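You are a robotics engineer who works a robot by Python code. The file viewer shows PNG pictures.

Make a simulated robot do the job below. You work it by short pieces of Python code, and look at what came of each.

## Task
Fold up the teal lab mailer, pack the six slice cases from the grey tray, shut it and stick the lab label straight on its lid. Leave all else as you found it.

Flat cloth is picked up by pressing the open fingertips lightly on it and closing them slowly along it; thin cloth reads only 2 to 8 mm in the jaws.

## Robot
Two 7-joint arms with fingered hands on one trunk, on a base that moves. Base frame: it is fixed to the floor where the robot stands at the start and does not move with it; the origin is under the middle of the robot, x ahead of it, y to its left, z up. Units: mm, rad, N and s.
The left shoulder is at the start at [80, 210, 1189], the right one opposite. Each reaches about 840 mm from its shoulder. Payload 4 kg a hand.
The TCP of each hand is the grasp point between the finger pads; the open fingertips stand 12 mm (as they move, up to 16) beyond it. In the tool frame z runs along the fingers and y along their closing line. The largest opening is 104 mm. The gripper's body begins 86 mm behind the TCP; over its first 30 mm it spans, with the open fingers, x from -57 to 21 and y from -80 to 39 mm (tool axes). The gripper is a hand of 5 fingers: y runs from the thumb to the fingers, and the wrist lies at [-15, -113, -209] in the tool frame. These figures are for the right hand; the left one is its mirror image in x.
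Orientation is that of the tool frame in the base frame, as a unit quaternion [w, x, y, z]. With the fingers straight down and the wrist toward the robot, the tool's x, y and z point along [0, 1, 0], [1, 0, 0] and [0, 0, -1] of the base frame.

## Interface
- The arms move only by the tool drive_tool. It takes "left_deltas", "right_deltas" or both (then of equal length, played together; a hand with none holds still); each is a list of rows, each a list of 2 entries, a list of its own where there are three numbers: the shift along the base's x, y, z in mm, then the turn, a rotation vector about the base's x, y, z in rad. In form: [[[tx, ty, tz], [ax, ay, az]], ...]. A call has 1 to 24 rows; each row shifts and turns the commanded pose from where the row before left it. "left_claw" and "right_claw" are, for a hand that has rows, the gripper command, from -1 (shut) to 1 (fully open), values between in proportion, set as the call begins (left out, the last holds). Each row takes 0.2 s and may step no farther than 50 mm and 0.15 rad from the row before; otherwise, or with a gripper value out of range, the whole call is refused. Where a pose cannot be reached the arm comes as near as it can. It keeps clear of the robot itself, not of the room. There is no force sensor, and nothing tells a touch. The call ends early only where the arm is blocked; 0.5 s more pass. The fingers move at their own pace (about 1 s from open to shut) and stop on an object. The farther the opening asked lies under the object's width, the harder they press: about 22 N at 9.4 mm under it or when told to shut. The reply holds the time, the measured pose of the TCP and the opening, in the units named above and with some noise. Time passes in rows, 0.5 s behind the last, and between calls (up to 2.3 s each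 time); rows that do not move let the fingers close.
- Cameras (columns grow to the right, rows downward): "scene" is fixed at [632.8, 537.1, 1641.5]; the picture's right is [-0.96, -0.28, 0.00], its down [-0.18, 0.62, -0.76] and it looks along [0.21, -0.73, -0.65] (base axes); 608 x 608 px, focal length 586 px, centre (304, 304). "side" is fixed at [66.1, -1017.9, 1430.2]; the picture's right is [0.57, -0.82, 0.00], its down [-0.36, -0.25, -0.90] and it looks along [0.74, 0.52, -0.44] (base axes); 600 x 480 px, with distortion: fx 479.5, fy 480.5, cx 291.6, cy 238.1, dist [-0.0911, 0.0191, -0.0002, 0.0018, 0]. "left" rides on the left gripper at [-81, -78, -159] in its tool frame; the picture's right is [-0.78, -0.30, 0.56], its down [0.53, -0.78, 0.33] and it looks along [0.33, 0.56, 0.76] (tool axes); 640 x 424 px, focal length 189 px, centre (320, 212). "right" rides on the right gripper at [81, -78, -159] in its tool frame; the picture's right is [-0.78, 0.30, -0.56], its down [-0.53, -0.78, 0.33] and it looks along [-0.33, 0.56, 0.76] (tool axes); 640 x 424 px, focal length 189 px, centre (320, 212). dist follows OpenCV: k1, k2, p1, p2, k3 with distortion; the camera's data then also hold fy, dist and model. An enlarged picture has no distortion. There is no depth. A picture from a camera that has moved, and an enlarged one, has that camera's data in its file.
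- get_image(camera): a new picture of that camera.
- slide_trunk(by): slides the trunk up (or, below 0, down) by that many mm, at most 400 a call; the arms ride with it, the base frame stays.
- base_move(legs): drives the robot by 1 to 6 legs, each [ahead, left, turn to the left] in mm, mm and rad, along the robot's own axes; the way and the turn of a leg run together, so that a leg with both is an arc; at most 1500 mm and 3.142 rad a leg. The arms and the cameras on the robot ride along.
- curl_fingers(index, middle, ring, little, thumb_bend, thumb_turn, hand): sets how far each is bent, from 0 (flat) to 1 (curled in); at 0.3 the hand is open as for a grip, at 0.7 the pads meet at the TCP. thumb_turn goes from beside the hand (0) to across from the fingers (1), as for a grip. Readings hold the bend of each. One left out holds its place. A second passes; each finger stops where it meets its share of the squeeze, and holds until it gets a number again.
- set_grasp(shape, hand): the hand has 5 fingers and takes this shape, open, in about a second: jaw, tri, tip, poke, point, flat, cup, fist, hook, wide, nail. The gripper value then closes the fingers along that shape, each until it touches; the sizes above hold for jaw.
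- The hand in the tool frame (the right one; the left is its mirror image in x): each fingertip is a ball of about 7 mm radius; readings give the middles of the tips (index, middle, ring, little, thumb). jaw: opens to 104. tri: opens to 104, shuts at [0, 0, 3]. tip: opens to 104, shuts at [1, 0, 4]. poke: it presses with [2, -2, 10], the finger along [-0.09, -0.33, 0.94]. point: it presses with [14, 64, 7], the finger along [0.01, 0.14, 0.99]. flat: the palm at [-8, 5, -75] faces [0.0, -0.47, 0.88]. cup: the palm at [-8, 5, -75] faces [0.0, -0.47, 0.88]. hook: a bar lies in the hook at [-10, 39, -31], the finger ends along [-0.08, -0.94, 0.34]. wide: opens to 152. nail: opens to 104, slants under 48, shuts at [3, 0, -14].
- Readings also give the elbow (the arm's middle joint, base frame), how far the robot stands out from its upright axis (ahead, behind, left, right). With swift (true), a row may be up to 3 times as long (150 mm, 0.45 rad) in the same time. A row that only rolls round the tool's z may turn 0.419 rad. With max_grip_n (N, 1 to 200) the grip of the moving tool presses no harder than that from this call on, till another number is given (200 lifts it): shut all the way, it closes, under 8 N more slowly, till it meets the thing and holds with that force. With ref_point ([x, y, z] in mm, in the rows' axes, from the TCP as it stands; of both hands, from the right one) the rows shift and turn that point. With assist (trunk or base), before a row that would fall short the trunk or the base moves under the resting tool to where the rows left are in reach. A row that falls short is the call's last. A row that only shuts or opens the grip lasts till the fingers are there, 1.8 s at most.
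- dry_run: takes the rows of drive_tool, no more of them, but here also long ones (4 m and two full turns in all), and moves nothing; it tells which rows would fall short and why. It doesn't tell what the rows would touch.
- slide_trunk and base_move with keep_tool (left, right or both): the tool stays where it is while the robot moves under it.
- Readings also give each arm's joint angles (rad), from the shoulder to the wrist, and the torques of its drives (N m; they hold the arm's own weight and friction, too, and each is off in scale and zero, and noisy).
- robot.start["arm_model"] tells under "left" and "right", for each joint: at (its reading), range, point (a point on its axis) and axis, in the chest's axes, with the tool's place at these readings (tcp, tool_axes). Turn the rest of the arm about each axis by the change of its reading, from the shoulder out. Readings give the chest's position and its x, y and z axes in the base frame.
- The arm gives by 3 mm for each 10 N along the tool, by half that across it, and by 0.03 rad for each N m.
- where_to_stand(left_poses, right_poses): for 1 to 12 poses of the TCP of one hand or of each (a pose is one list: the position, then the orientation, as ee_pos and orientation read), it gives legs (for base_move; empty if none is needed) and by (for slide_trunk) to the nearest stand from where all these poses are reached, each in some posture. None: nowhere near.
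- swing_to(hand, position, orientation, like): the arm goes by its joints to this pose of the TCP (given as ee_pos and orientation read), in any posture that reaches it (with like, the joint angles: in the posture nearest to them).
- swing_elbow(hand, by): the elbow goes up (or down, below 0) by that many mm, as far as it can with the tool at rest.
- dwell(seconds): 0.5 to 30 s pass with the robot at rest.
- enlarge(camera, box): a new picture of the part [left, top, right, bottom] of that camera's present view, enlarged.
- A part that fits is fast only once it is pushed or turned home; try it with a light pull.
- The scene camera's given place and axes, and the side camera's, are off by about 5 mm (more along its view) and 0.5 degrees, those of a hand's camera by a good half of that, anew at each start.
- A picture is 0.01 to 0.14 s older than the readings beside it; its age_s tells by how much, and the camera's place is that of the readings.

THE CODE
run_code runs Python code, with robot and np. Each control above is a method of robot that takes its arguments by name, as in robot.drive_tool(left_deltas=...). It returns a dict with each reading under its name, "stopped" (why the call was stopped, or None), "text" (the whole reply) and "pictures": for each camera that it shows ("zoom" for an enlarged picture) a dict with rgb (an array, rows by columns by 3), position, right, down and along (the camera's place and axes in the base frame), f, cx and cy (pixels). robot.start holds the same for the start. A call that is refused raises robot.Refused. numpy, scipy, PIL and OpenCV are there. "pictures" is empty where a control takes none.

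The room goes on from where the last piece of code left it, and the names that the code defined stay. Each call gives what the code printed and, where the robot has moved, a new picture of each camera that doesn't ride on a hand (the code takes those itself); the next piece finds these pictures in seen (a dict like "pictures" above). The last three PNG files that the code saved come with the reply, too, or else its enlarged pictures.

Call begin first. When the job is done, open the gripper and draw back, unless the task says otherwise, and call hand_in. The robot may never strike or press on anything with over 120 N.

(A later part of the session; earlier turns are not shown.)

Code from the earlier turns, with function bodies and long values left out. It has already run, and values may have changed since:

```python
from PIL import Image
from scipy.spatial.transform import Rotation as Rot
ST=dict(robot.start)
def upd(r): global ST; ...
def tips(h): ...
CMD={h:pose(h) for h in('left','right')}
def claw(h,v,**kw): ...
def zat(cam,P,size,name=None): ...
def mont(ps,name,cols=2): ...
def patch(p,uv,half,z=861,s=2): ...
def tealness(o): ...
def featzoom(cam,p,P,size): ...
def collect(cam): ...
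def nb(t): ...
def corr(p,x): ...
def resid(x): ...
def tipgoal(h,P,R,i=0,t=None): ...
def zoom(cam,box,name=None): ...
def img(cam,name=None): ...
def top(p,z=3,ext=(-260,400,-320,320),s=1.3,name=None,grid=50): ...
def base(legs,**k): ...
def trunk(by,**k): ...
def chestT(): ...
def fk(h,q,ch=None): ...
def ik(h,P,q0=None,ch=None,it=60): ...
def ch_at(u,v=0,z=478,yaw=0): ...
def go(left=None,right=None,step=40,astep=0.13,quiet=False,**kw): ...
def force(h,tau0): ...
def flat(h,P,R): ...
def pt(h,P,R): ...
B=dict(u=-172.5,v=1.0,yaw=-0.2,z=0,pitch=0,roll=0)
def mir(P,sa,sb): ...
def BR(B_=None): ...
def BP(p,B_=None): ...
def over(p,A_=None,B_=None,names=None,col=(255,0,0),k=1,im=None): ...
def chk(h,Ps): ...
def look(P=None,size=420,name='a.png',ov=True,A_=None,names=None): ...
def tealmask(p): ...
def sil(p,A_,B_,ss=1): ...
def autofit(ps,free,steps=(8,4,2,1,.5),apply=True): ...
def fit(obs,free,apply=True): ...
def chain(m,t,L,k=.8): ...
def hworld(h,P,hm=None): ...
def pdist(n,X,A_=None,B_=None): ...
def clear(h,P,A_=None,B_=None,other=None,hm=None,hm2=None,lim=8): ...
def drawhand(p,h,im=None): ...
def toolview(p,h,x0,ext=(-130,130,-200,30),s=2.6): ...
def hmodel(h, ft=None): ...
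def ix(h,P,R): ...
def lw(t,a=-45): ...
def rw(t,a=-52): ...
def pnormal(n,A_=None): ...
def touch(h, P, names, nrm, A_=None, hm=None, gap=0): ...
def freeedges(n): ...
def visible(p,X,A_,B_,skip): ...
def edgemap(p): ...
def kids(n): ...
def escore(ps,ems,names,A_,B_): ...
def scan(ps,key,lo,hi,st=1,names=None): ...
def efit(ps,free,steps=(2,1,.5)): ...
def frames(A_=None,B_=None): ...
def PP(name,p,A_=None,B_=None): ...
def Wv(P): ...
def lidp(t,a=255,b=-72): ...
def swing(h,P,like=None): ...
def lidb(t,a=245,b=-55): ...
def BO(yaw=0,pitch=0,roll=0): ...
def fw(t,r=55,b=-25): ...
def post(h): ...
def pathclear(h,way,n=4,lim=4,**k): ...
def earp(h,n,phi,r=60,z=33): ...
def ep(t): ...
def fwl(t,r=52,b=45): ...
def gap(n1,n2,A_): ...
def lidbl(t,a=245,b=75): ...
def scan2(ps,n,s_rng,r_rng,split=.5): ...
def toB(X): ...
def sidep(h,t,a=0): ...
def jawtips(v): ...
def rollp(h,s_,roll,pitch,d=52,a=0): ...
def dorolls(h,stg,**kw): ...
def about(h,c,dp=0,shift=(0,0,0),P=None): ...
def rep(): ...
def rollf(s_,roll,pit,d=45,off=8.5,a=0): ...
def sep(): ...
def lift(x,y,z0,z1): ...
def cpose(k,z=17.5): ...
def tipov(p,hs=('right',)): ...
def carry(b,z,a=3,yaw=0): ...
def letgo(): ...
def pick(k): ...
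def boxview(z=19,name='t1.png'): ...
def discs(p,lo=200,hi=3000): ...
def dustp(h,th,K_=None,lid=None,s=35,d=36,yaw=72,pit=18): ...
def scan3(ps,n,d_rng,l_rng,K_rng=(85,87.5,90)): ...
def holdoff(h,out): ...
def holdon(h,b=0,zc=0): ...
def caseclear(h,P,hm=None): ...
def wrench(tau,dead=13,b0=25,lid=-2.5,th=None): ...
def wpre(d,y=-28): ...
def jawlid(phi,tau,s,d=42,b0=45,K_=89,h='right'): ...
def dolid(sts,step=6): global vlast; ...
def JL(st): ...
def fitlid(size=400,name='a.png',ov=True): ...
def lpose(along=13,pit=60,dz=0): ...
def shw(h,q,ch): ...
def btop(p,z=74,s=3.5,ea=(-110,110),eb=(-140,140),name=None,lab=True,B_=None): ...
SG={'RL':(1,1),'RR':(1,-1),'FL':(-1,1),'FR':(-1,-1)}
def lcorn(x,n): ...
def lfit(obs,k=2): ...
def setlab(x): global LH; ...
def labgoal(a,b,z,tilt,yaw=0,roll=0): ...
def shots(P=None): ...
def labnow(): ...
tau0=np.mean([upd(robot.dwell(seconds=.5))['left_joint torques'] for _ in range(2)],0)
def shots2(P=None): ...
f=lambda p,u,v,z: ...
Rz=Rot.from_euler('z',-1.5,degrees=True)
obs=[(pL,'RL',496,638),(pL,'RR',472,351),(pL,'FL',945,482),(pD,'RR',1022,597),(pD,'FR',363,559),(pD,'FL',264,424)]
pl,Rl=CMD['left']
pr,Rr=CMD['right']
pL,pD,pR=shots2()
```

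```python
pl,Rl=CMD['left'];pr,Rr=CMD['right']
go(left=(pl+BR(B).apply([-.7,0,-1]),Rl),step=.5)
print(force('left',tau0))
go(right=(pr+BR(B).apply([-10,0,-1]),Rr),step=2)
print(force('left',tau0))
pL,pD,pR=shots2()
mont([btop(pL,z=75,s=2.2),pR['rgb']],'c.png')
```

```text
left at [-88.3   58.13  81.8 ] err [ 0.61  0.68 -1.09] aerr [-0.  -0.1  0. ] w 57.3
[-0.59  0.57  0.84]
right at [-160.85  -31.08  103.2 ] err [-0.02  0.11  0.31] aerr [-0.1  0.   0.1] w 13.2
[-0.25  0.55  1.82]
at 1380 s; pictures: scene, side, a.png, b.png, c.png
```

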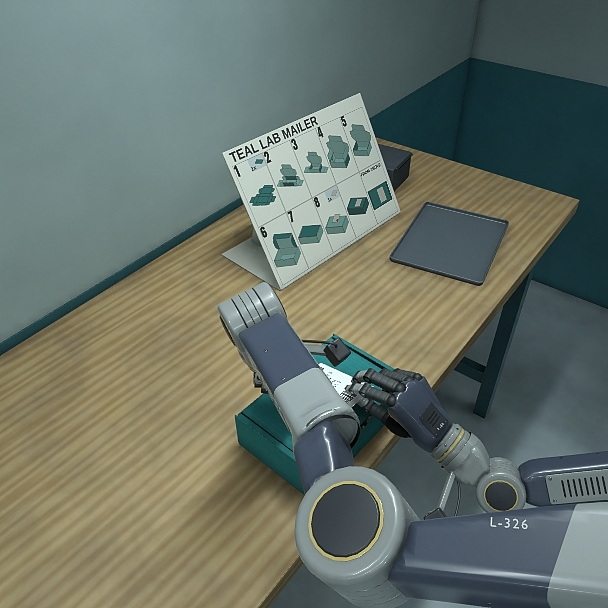

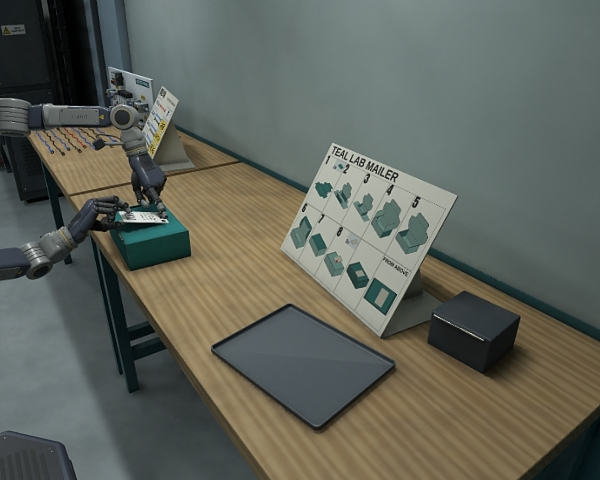

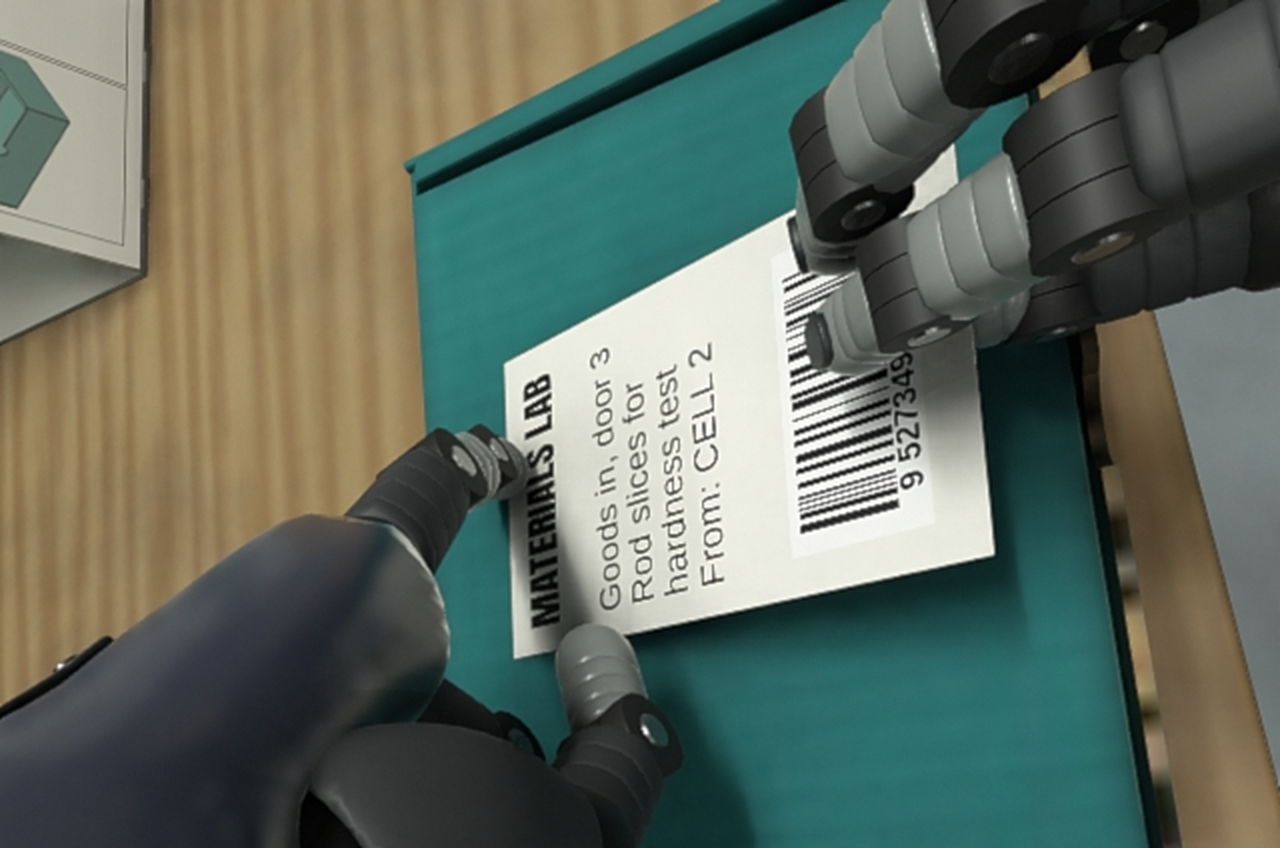

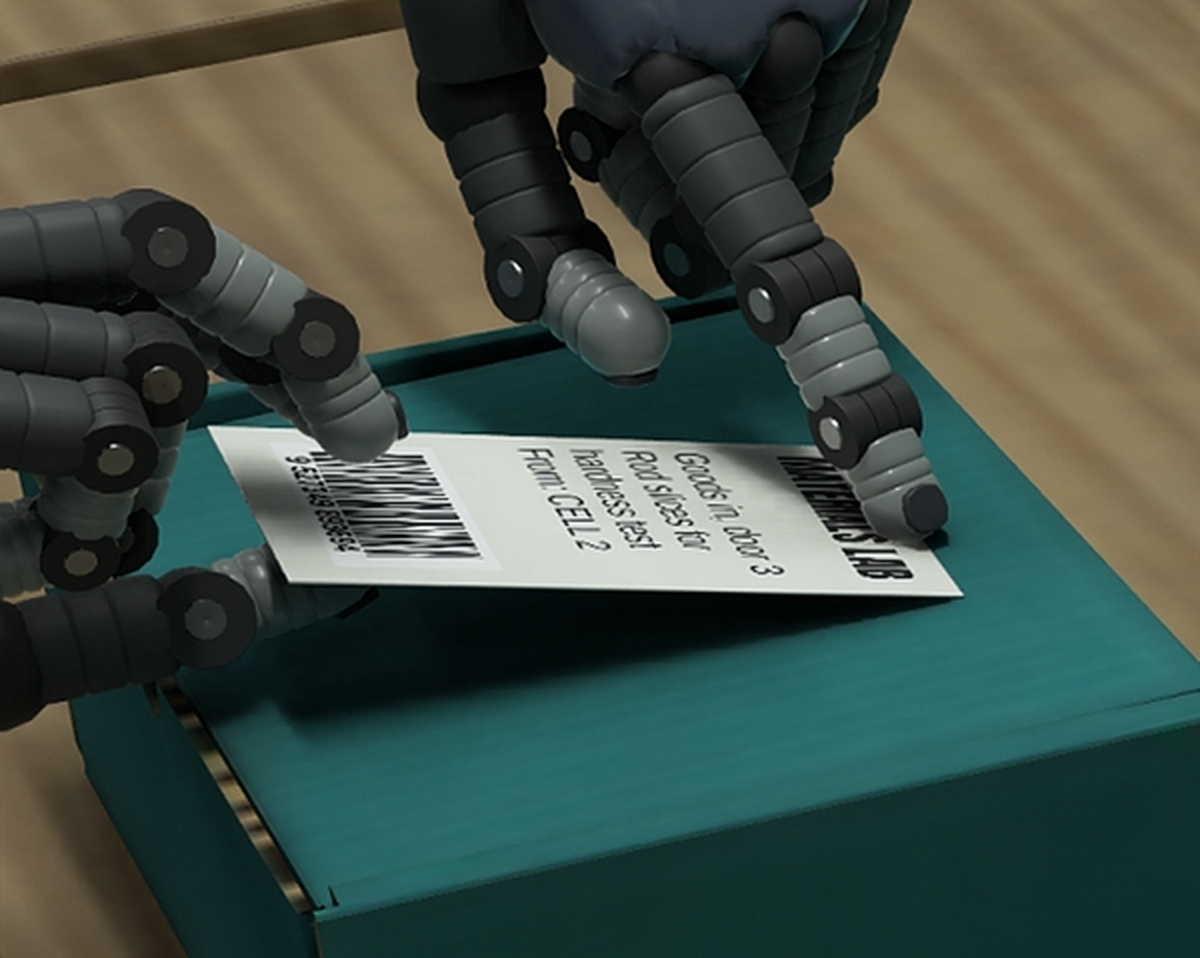

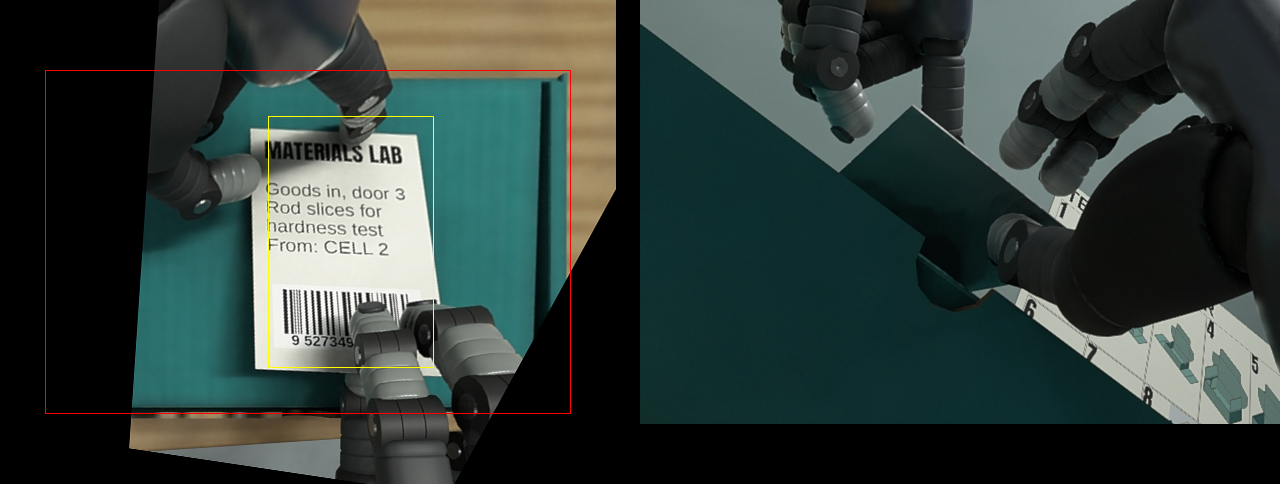

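```python
pl,Rl=CMD['left'];pr,Rr=CMD['right']
go(left=(pl+[0,0,14],Rl),step=7)
def lcorners(p,z=75):
    # automatic: fit of the white label in a picture
    g=p['rgb'].astype(int);m=((g.min(2)>150)&(g.max(2)-g.min(2)<45)).astype(np.uint8)
    return m
pL1=zat('left',BP([10,-19,80]),200);pD1=zat('side',BP([0,-19,95]),170)
go(right=(pr+BR(B).apply([6,0,0]),Rr),step=2)
robot.dwell(seconds=.5)
pL=zat('left',BP([10,-19,80]),200);pD=zat('side',BP([0,-19,95]),170)
mont([btop(pL1,z=75,s=2.2),btop(pL,z=75,s=2.2),pD1['rgb'],pD['rgb']],'c.png')
for p,n in ((pL,'a'),(pD,'b')):
    im=Image.fromarray(p['rgb']);im.resize((im.width*2,im.height*2),Image.LANCZOS).save(n+'.png')
```

```text
left at [-87.08  57.2   95.6 ] err [ 1.82 -0.25 -1.29] aerr [ 0.2 -0.2 -0.1] w 49.7
right at [-154.18  -32.27  103.6 ] err [ 0.66 -0.7   0.71] aerr [-0.2 -0.1 -0.1] w 13.2
at 1383 s; pictures: scene, side, c.png, a.png, b.png
```

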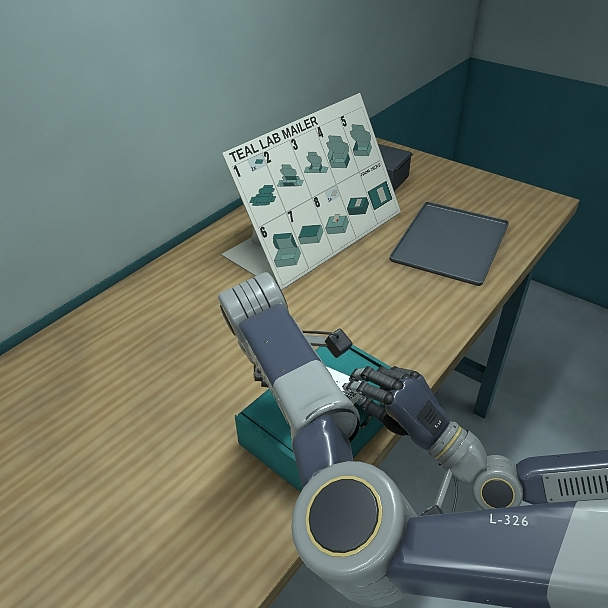

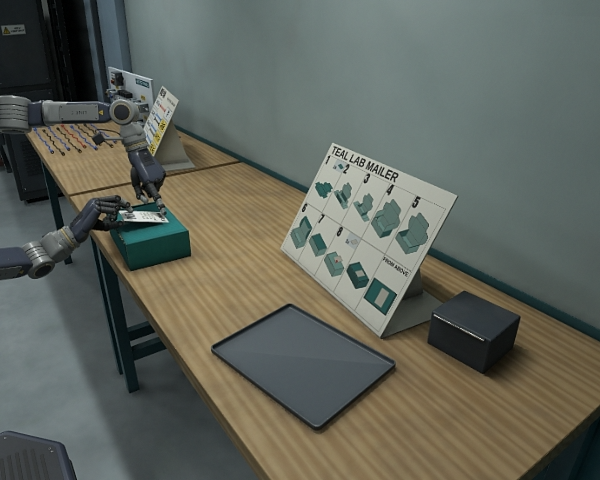

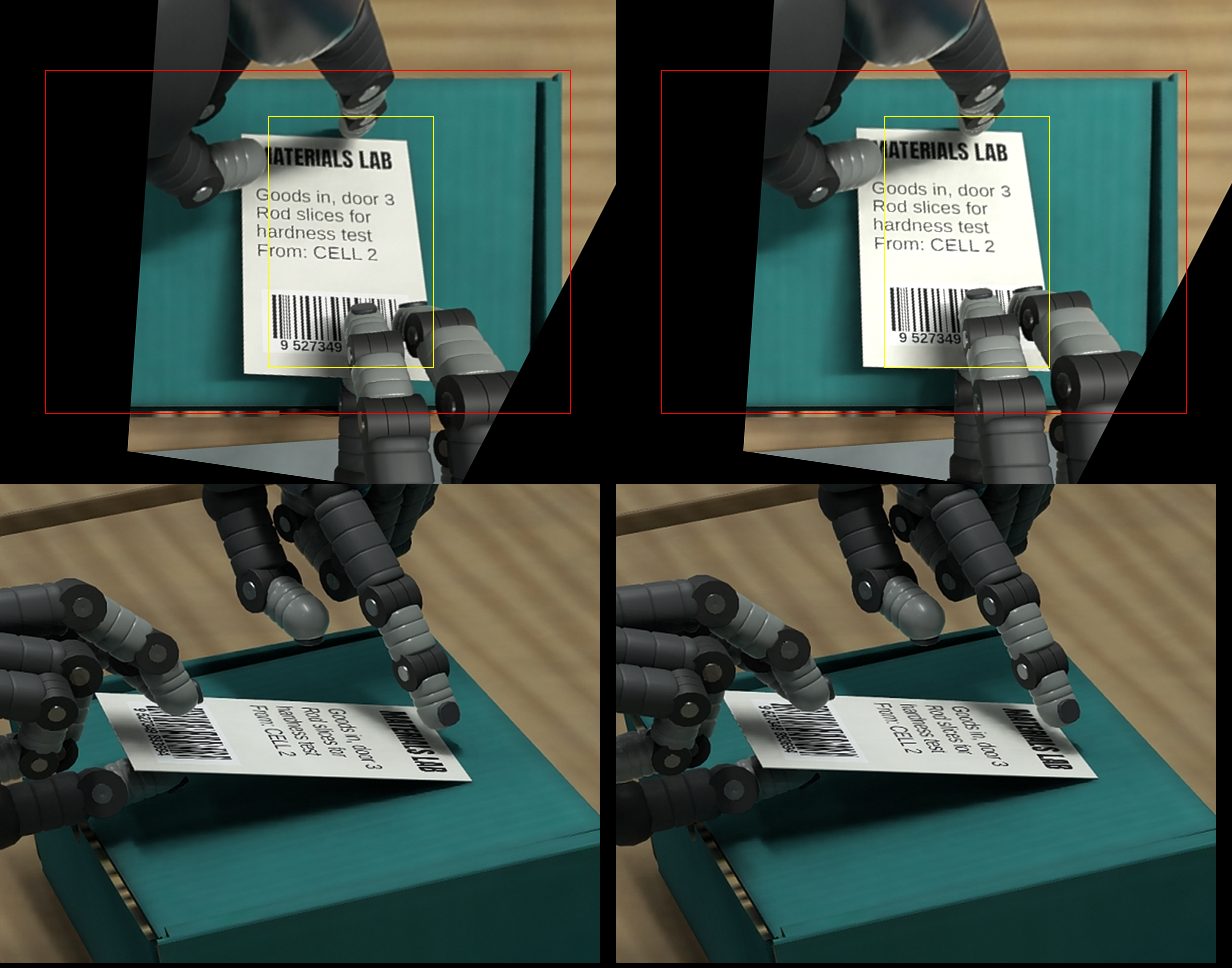

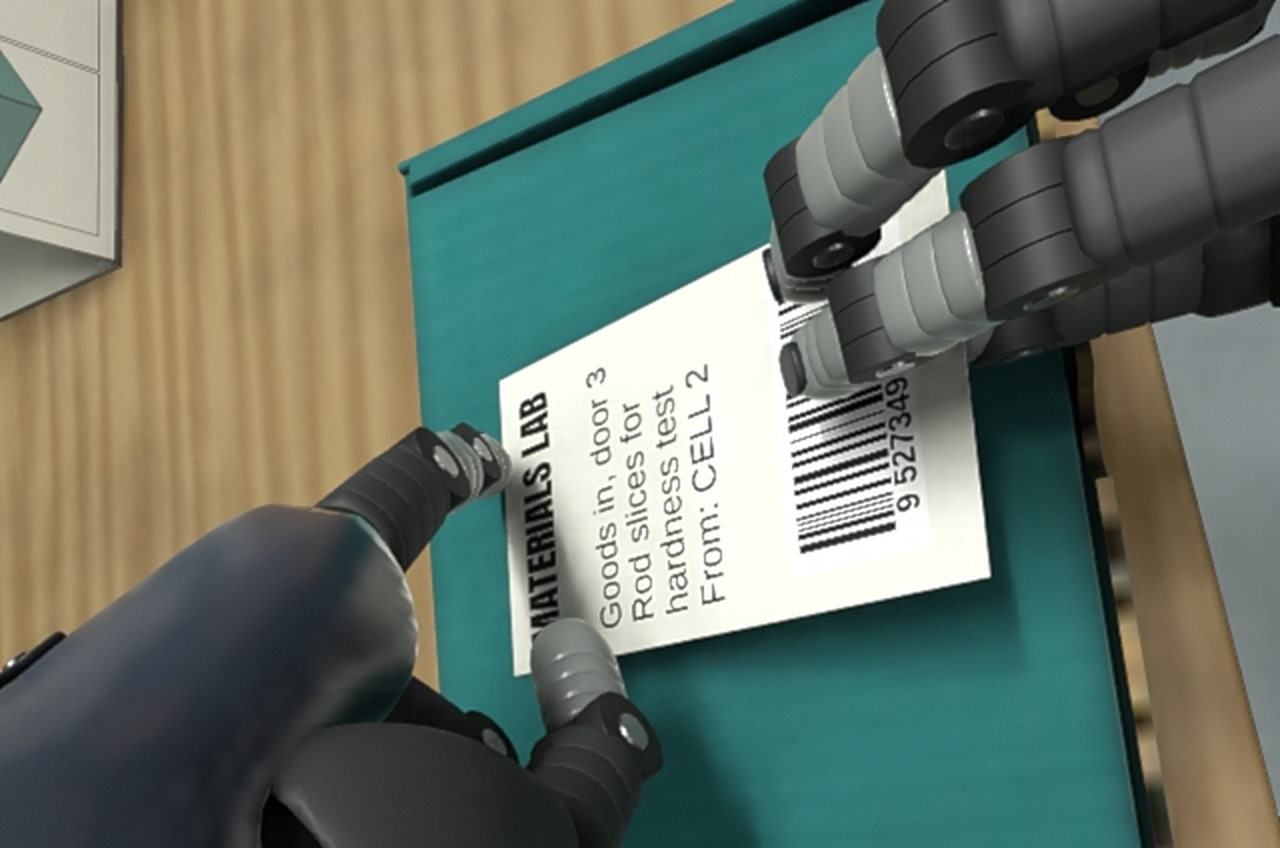

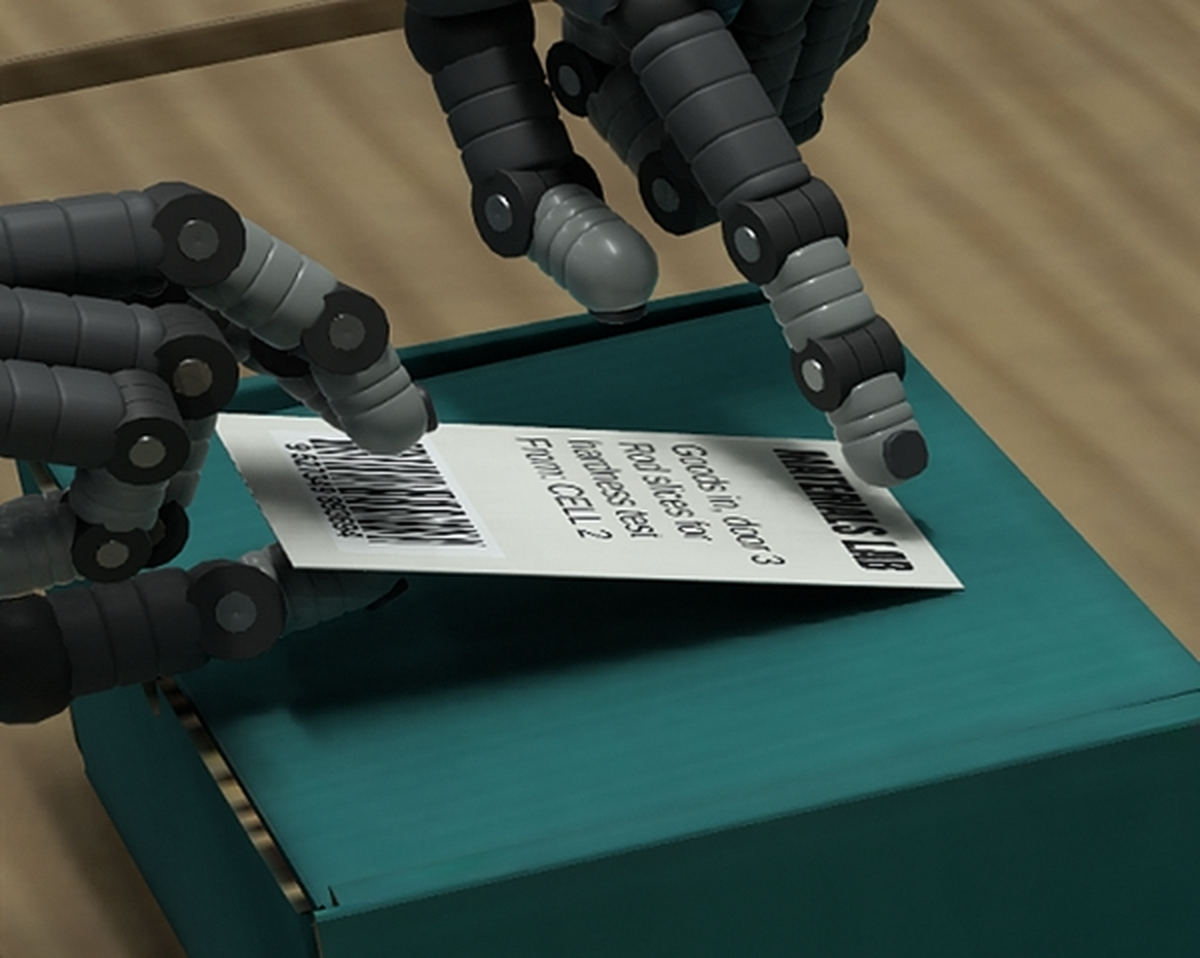

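```python
pl,Rl=CMD['left'];pr,Rr=CMD['right']
go(left=(pl+BR(B).apply([0,10,30]),Rl),step=15)
go(right=(pr+BR(B).apply([-3,13,0]),Rr),step=4)
pL1=zat('left',BP([10,-19,80]),200);pD1=zat('side',BP([0,-19,95]),170)
claw('right',-1,max_grip_n=6)
upd(robot.dwell(seconds=.7));print(ST['right_gripper_width'],ST['right_fingertips'],[toB(t) for t in tips('right')[[0,1,4]]])
pL,pD,pR=shots2()
mont([btop(pL1,z=75,s=2.2),btop(pL,z=75,s=2.2),pD1['rgb'],pR['rgb']],'c.png')
```

```text
left at [-85.76  65.74 127.3 ] err [ 2.52 -1.68  0.41] aerr [ 0.1 -0.  -0.2] w 50.8
right at [-157.77  -19.3   103.6 ] err [-0.75 -0.89  0.71] aerr [-0.2 -0.  -0.1] w 13.2
0.0 [[8.6, 6.9, 3.7], [-9.2, 4.8, 4.7], [-24.7, -6.8, -63.3], [-36.2, -7.7, -68.2], [0.0, -6.1, 2.9]] [array([-43.96,   5.57, 107.93]), array([-42.85, -12.35, 108.12]), array([-47.78,  -4.81,  96.91])]
at 1388 s; pictures: scene, side, a.png, b.png, c.png
```

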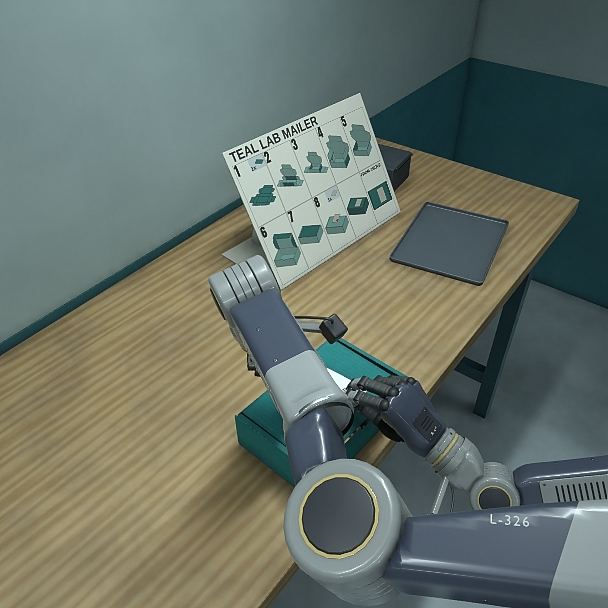

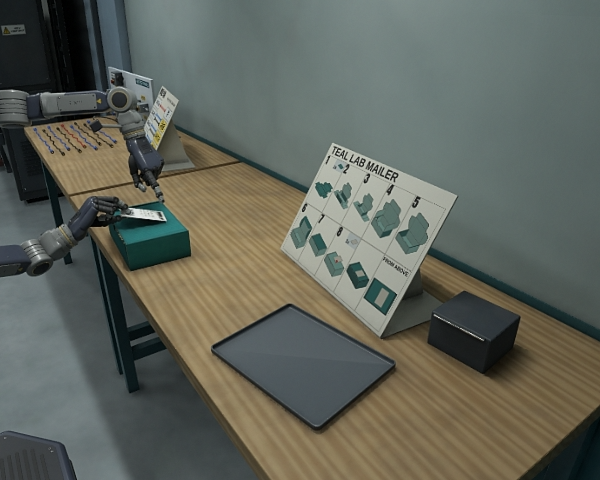

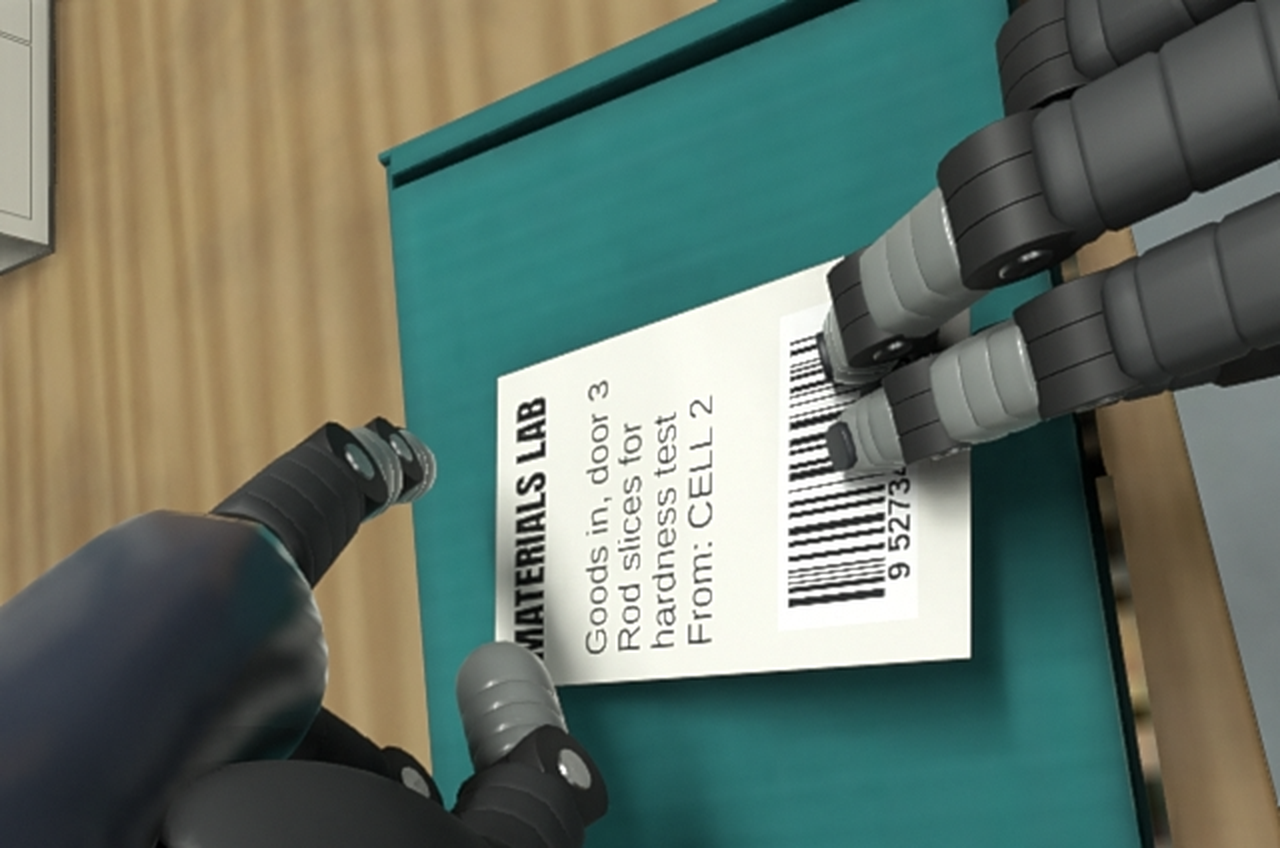

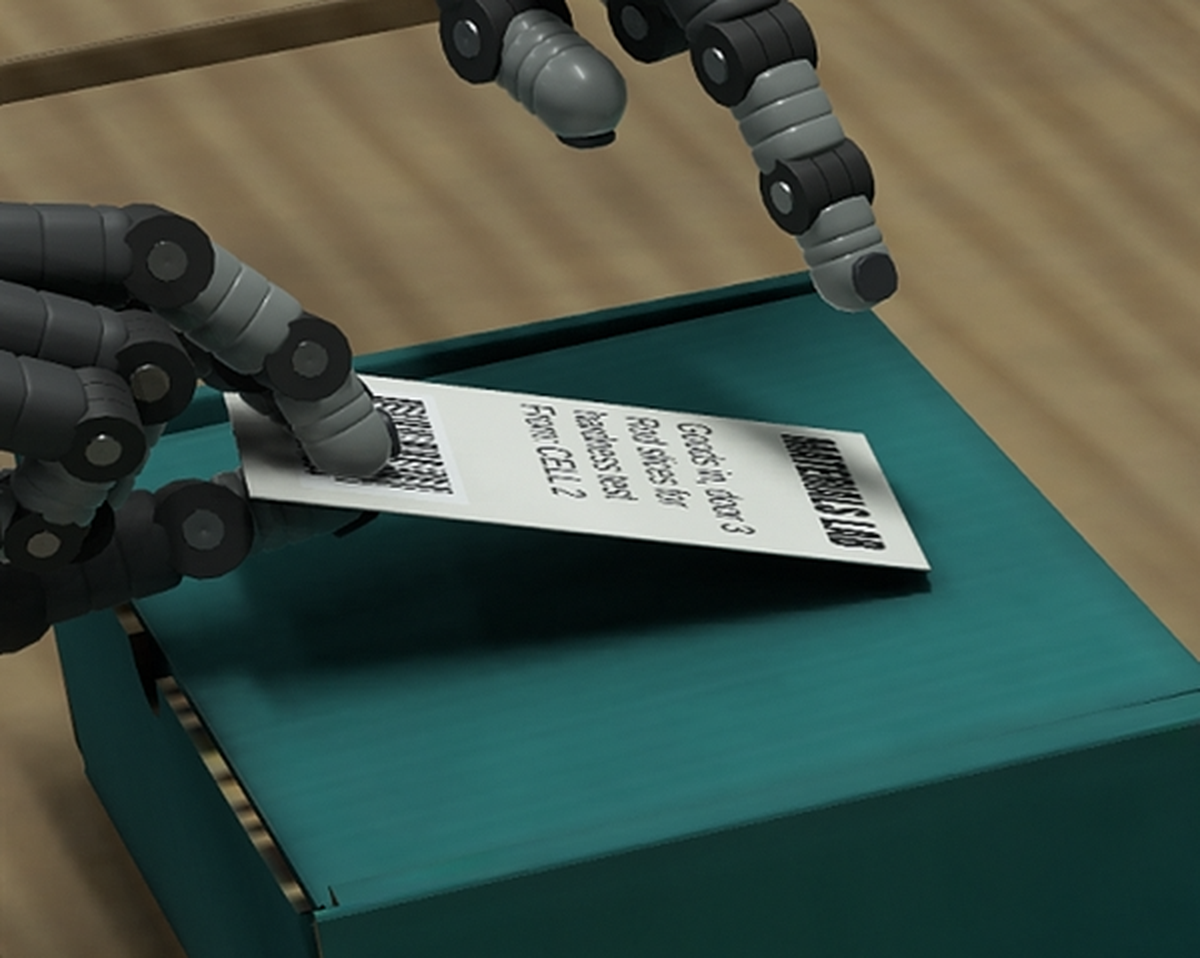

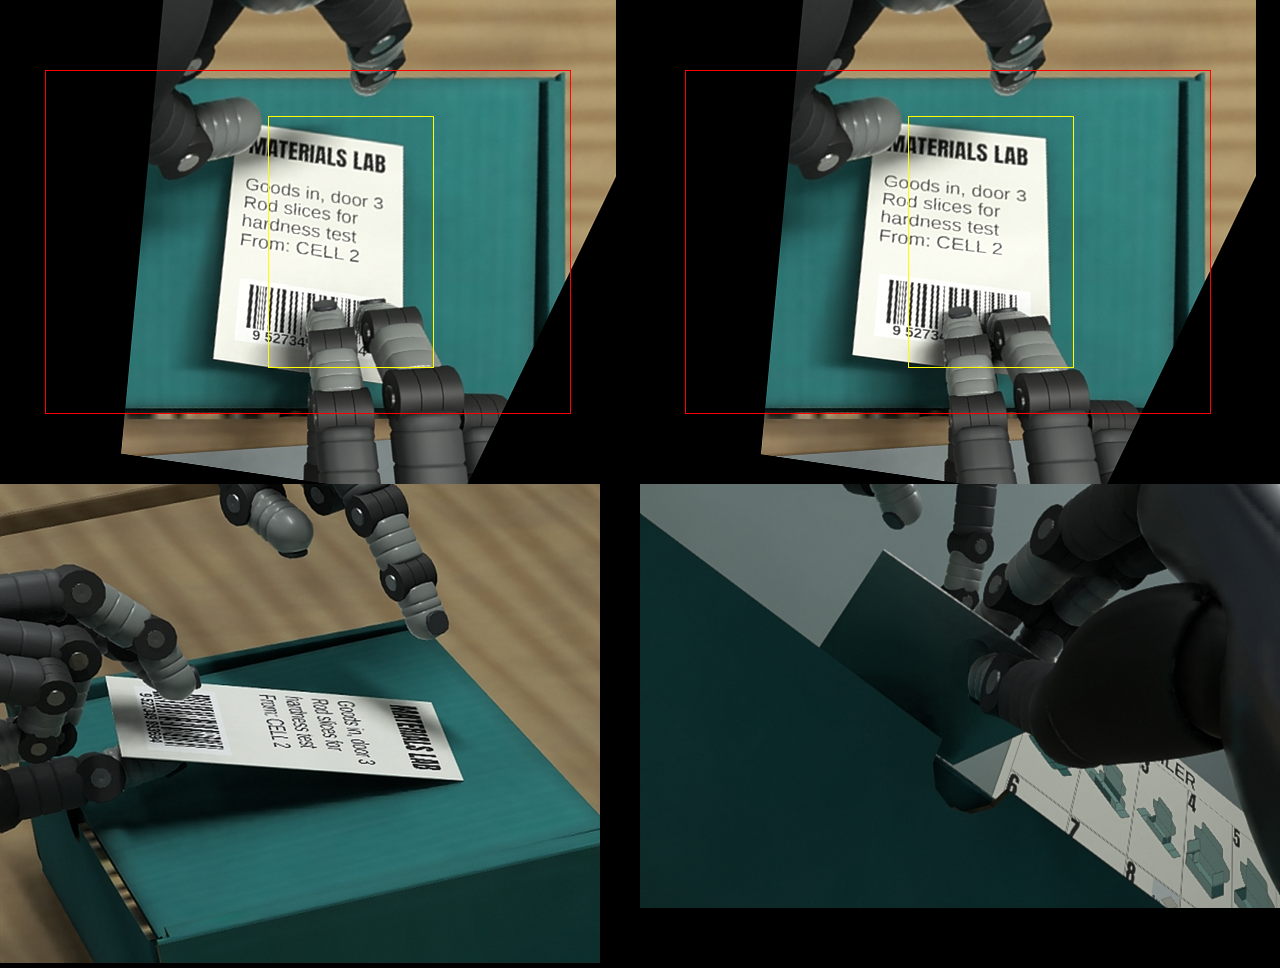

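```python
pr,Rr=CMD['right']
go(right=(pr+[0,0,8],Rr),step=4)
go(left=[ix('left',BP([40,60,170]),BO(-60,-15)),ix('left',BP([-60,290,230]),BO(-50,-8))],step=30)
robot.dwell(seconds=.5)
pS,pD,pR=shots()
```

```text
right at [-157.21  -20.48  111.6 ] err [-0.19 -2.07  0.71] aerr [-0.1  0.1 -0.1] w 0.0
left at [-200.23  362.42  218.9 ] err [-1.24  1.29  0.3 ] aerr [ 0. -0.  0.] w 50.8
at 1393 s; pictures: scene, side, a.png, b.png, c.png
```

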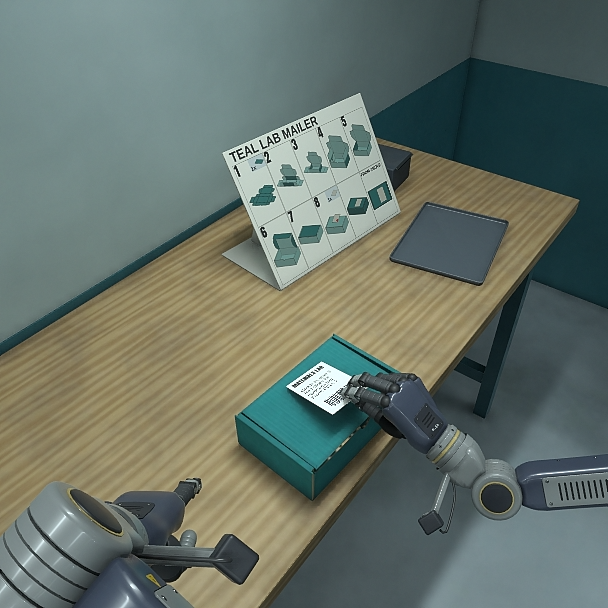

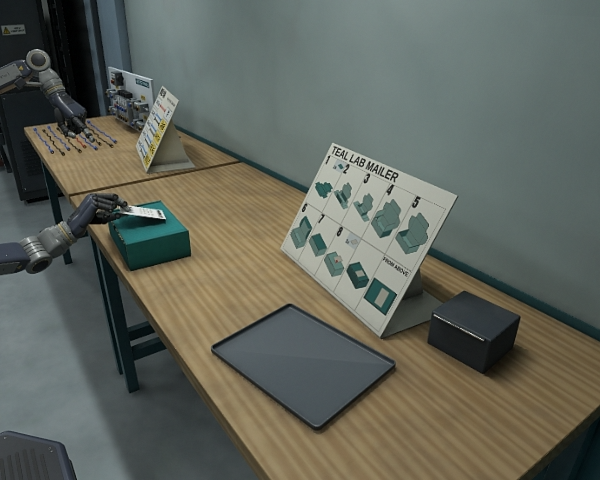

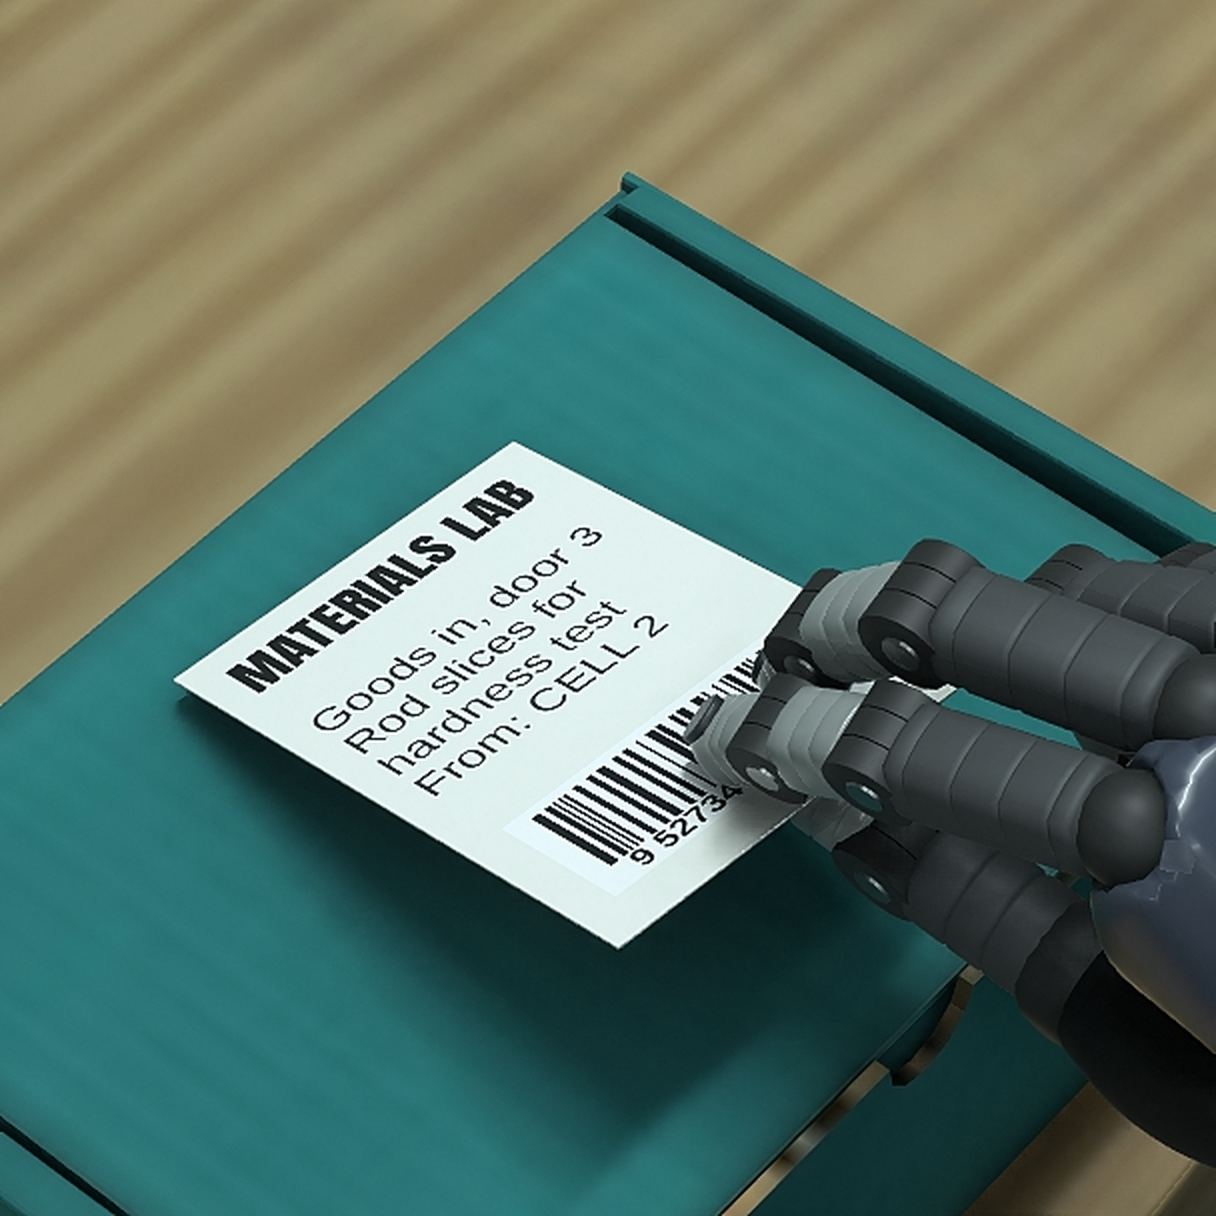

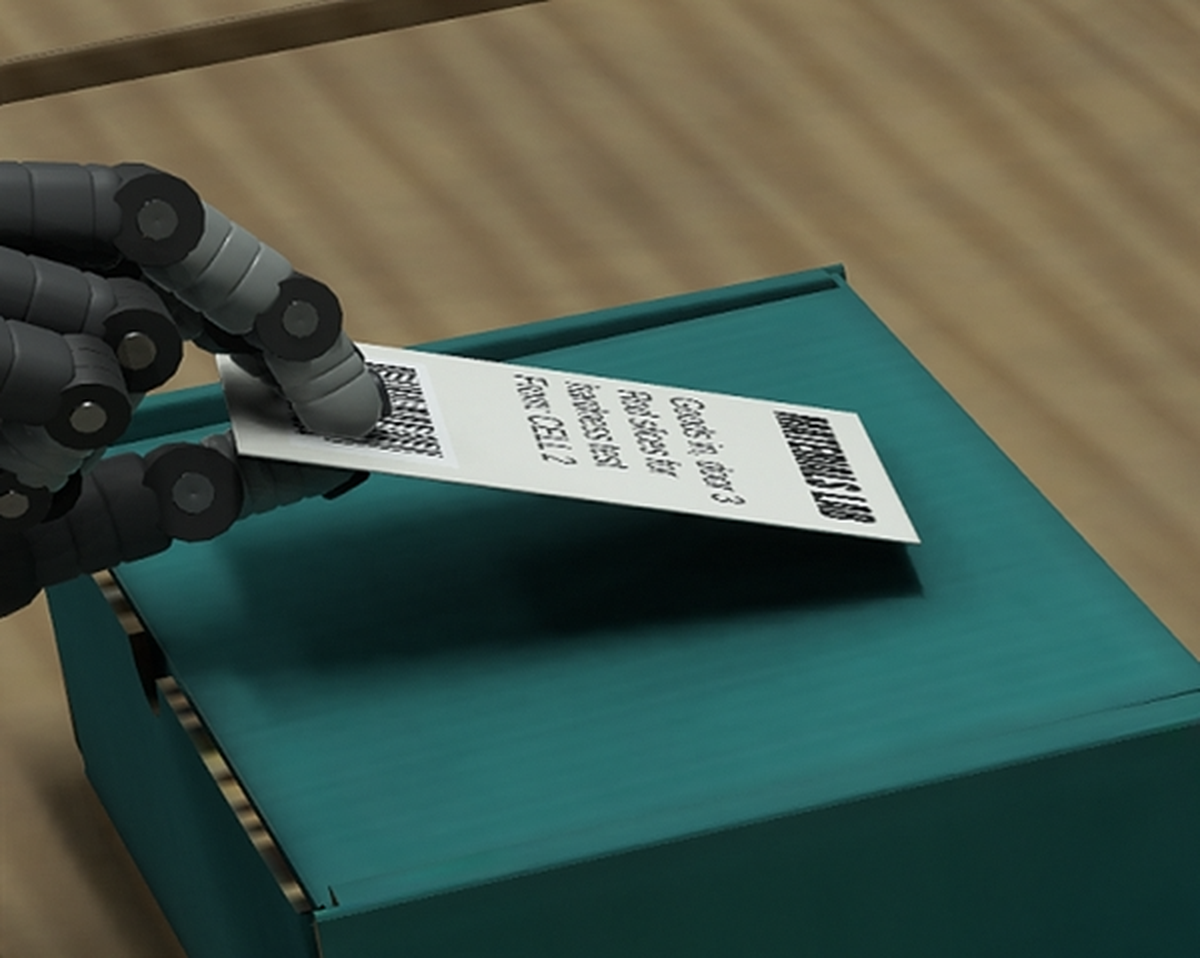

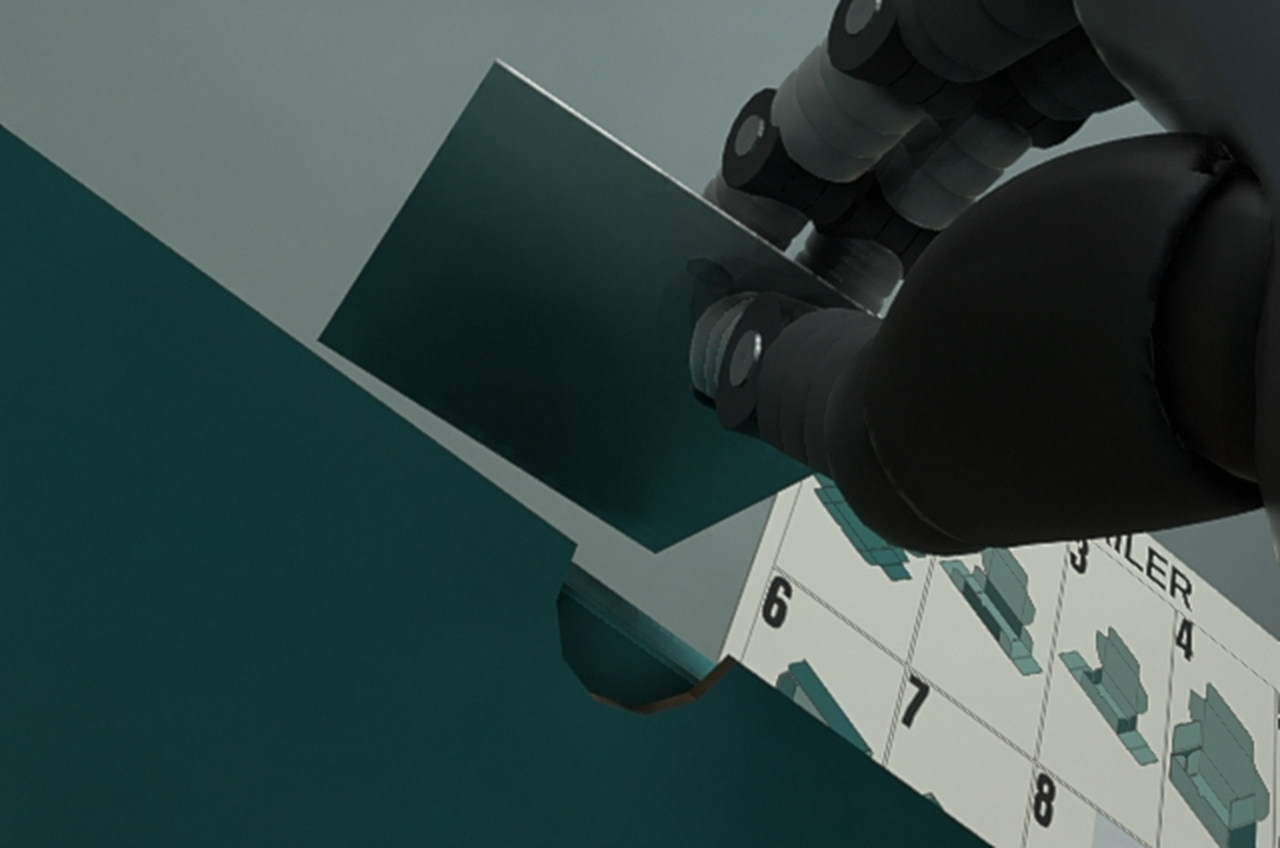

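```python
obs=[(pS,'RL',173,682),(pS,'RR',513,441),(pS,'FL',620,948),(pD,'RL',857,413),(pD,'RR',921,543),(pD,'FR',238,453),(pR,'FL',497,59),(pR,'RL',318,340),(pR,'RR',656,553)]
xl=lfit(obs)
for n in SG: print(n,lcorn(xl,n))
setlab(xl);print(LH[0])
Rl_=Rot.from_euler('ZYX',xl[3:6],degrees=True);print('thumb in label frame',Rl_.inv().apply(toB(tips('right')[4])-xl[:3]))
go(right=[labgoal(59.5,-19.5,82,17,yaw=.3)],step=4,astep=.03)
go(right=[labgoal(59.5,-19.5,76.5,17,yaw=.3)],step=2,astep=.03)
robot.dwell(seconds=.5)
pS,pD,pR=shots()
print({n:toB(X) for n,X in labnow().items()})
```

```text
[ -4.6  -0.2  98.1  -8.9  17.6  -3.7 114.1  75.9] [-0.2  0.2 -0.3  0.5 -0.2  0.3  0.2  1.1  0.3  0.7  0.1  0.3  0.4 -0.4  0.6 -0.6  0.7 -1.  -0.1  0.3]
RL [54.17 28.91 78.44]
RR [ 43.96 -46.17  83.13]
FL [-53.23  45.67 113.  ]
FR [-63.44 -29.41 117.69]
[ -3.58  -4.28 102.2 ]
thumb in label frame [-41.45 -11.43  -6.85]
right at [-149.34  -47.13  111.5 ] err [-0.95  0.08  0.66] aerr [ 0.  -0.1 -0.3] w 0.0
right at [-148.73  -48.17  106.  ] err [-0.33 -0.97  0.66] aerr [ 0.2 -0.1 -0.3] w 0.0
{'RL': array([59.33, 17.12, 77.52]), 'RR': array([ 59.36, -58.88,  77.29]), 'FL': array([-49.76,  16.99, 110.61]), 'FR': array([-49.73, -59.01, 110.38])}
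at 1396 s; pictures: scene, side, a.png, b.png, c.png
```

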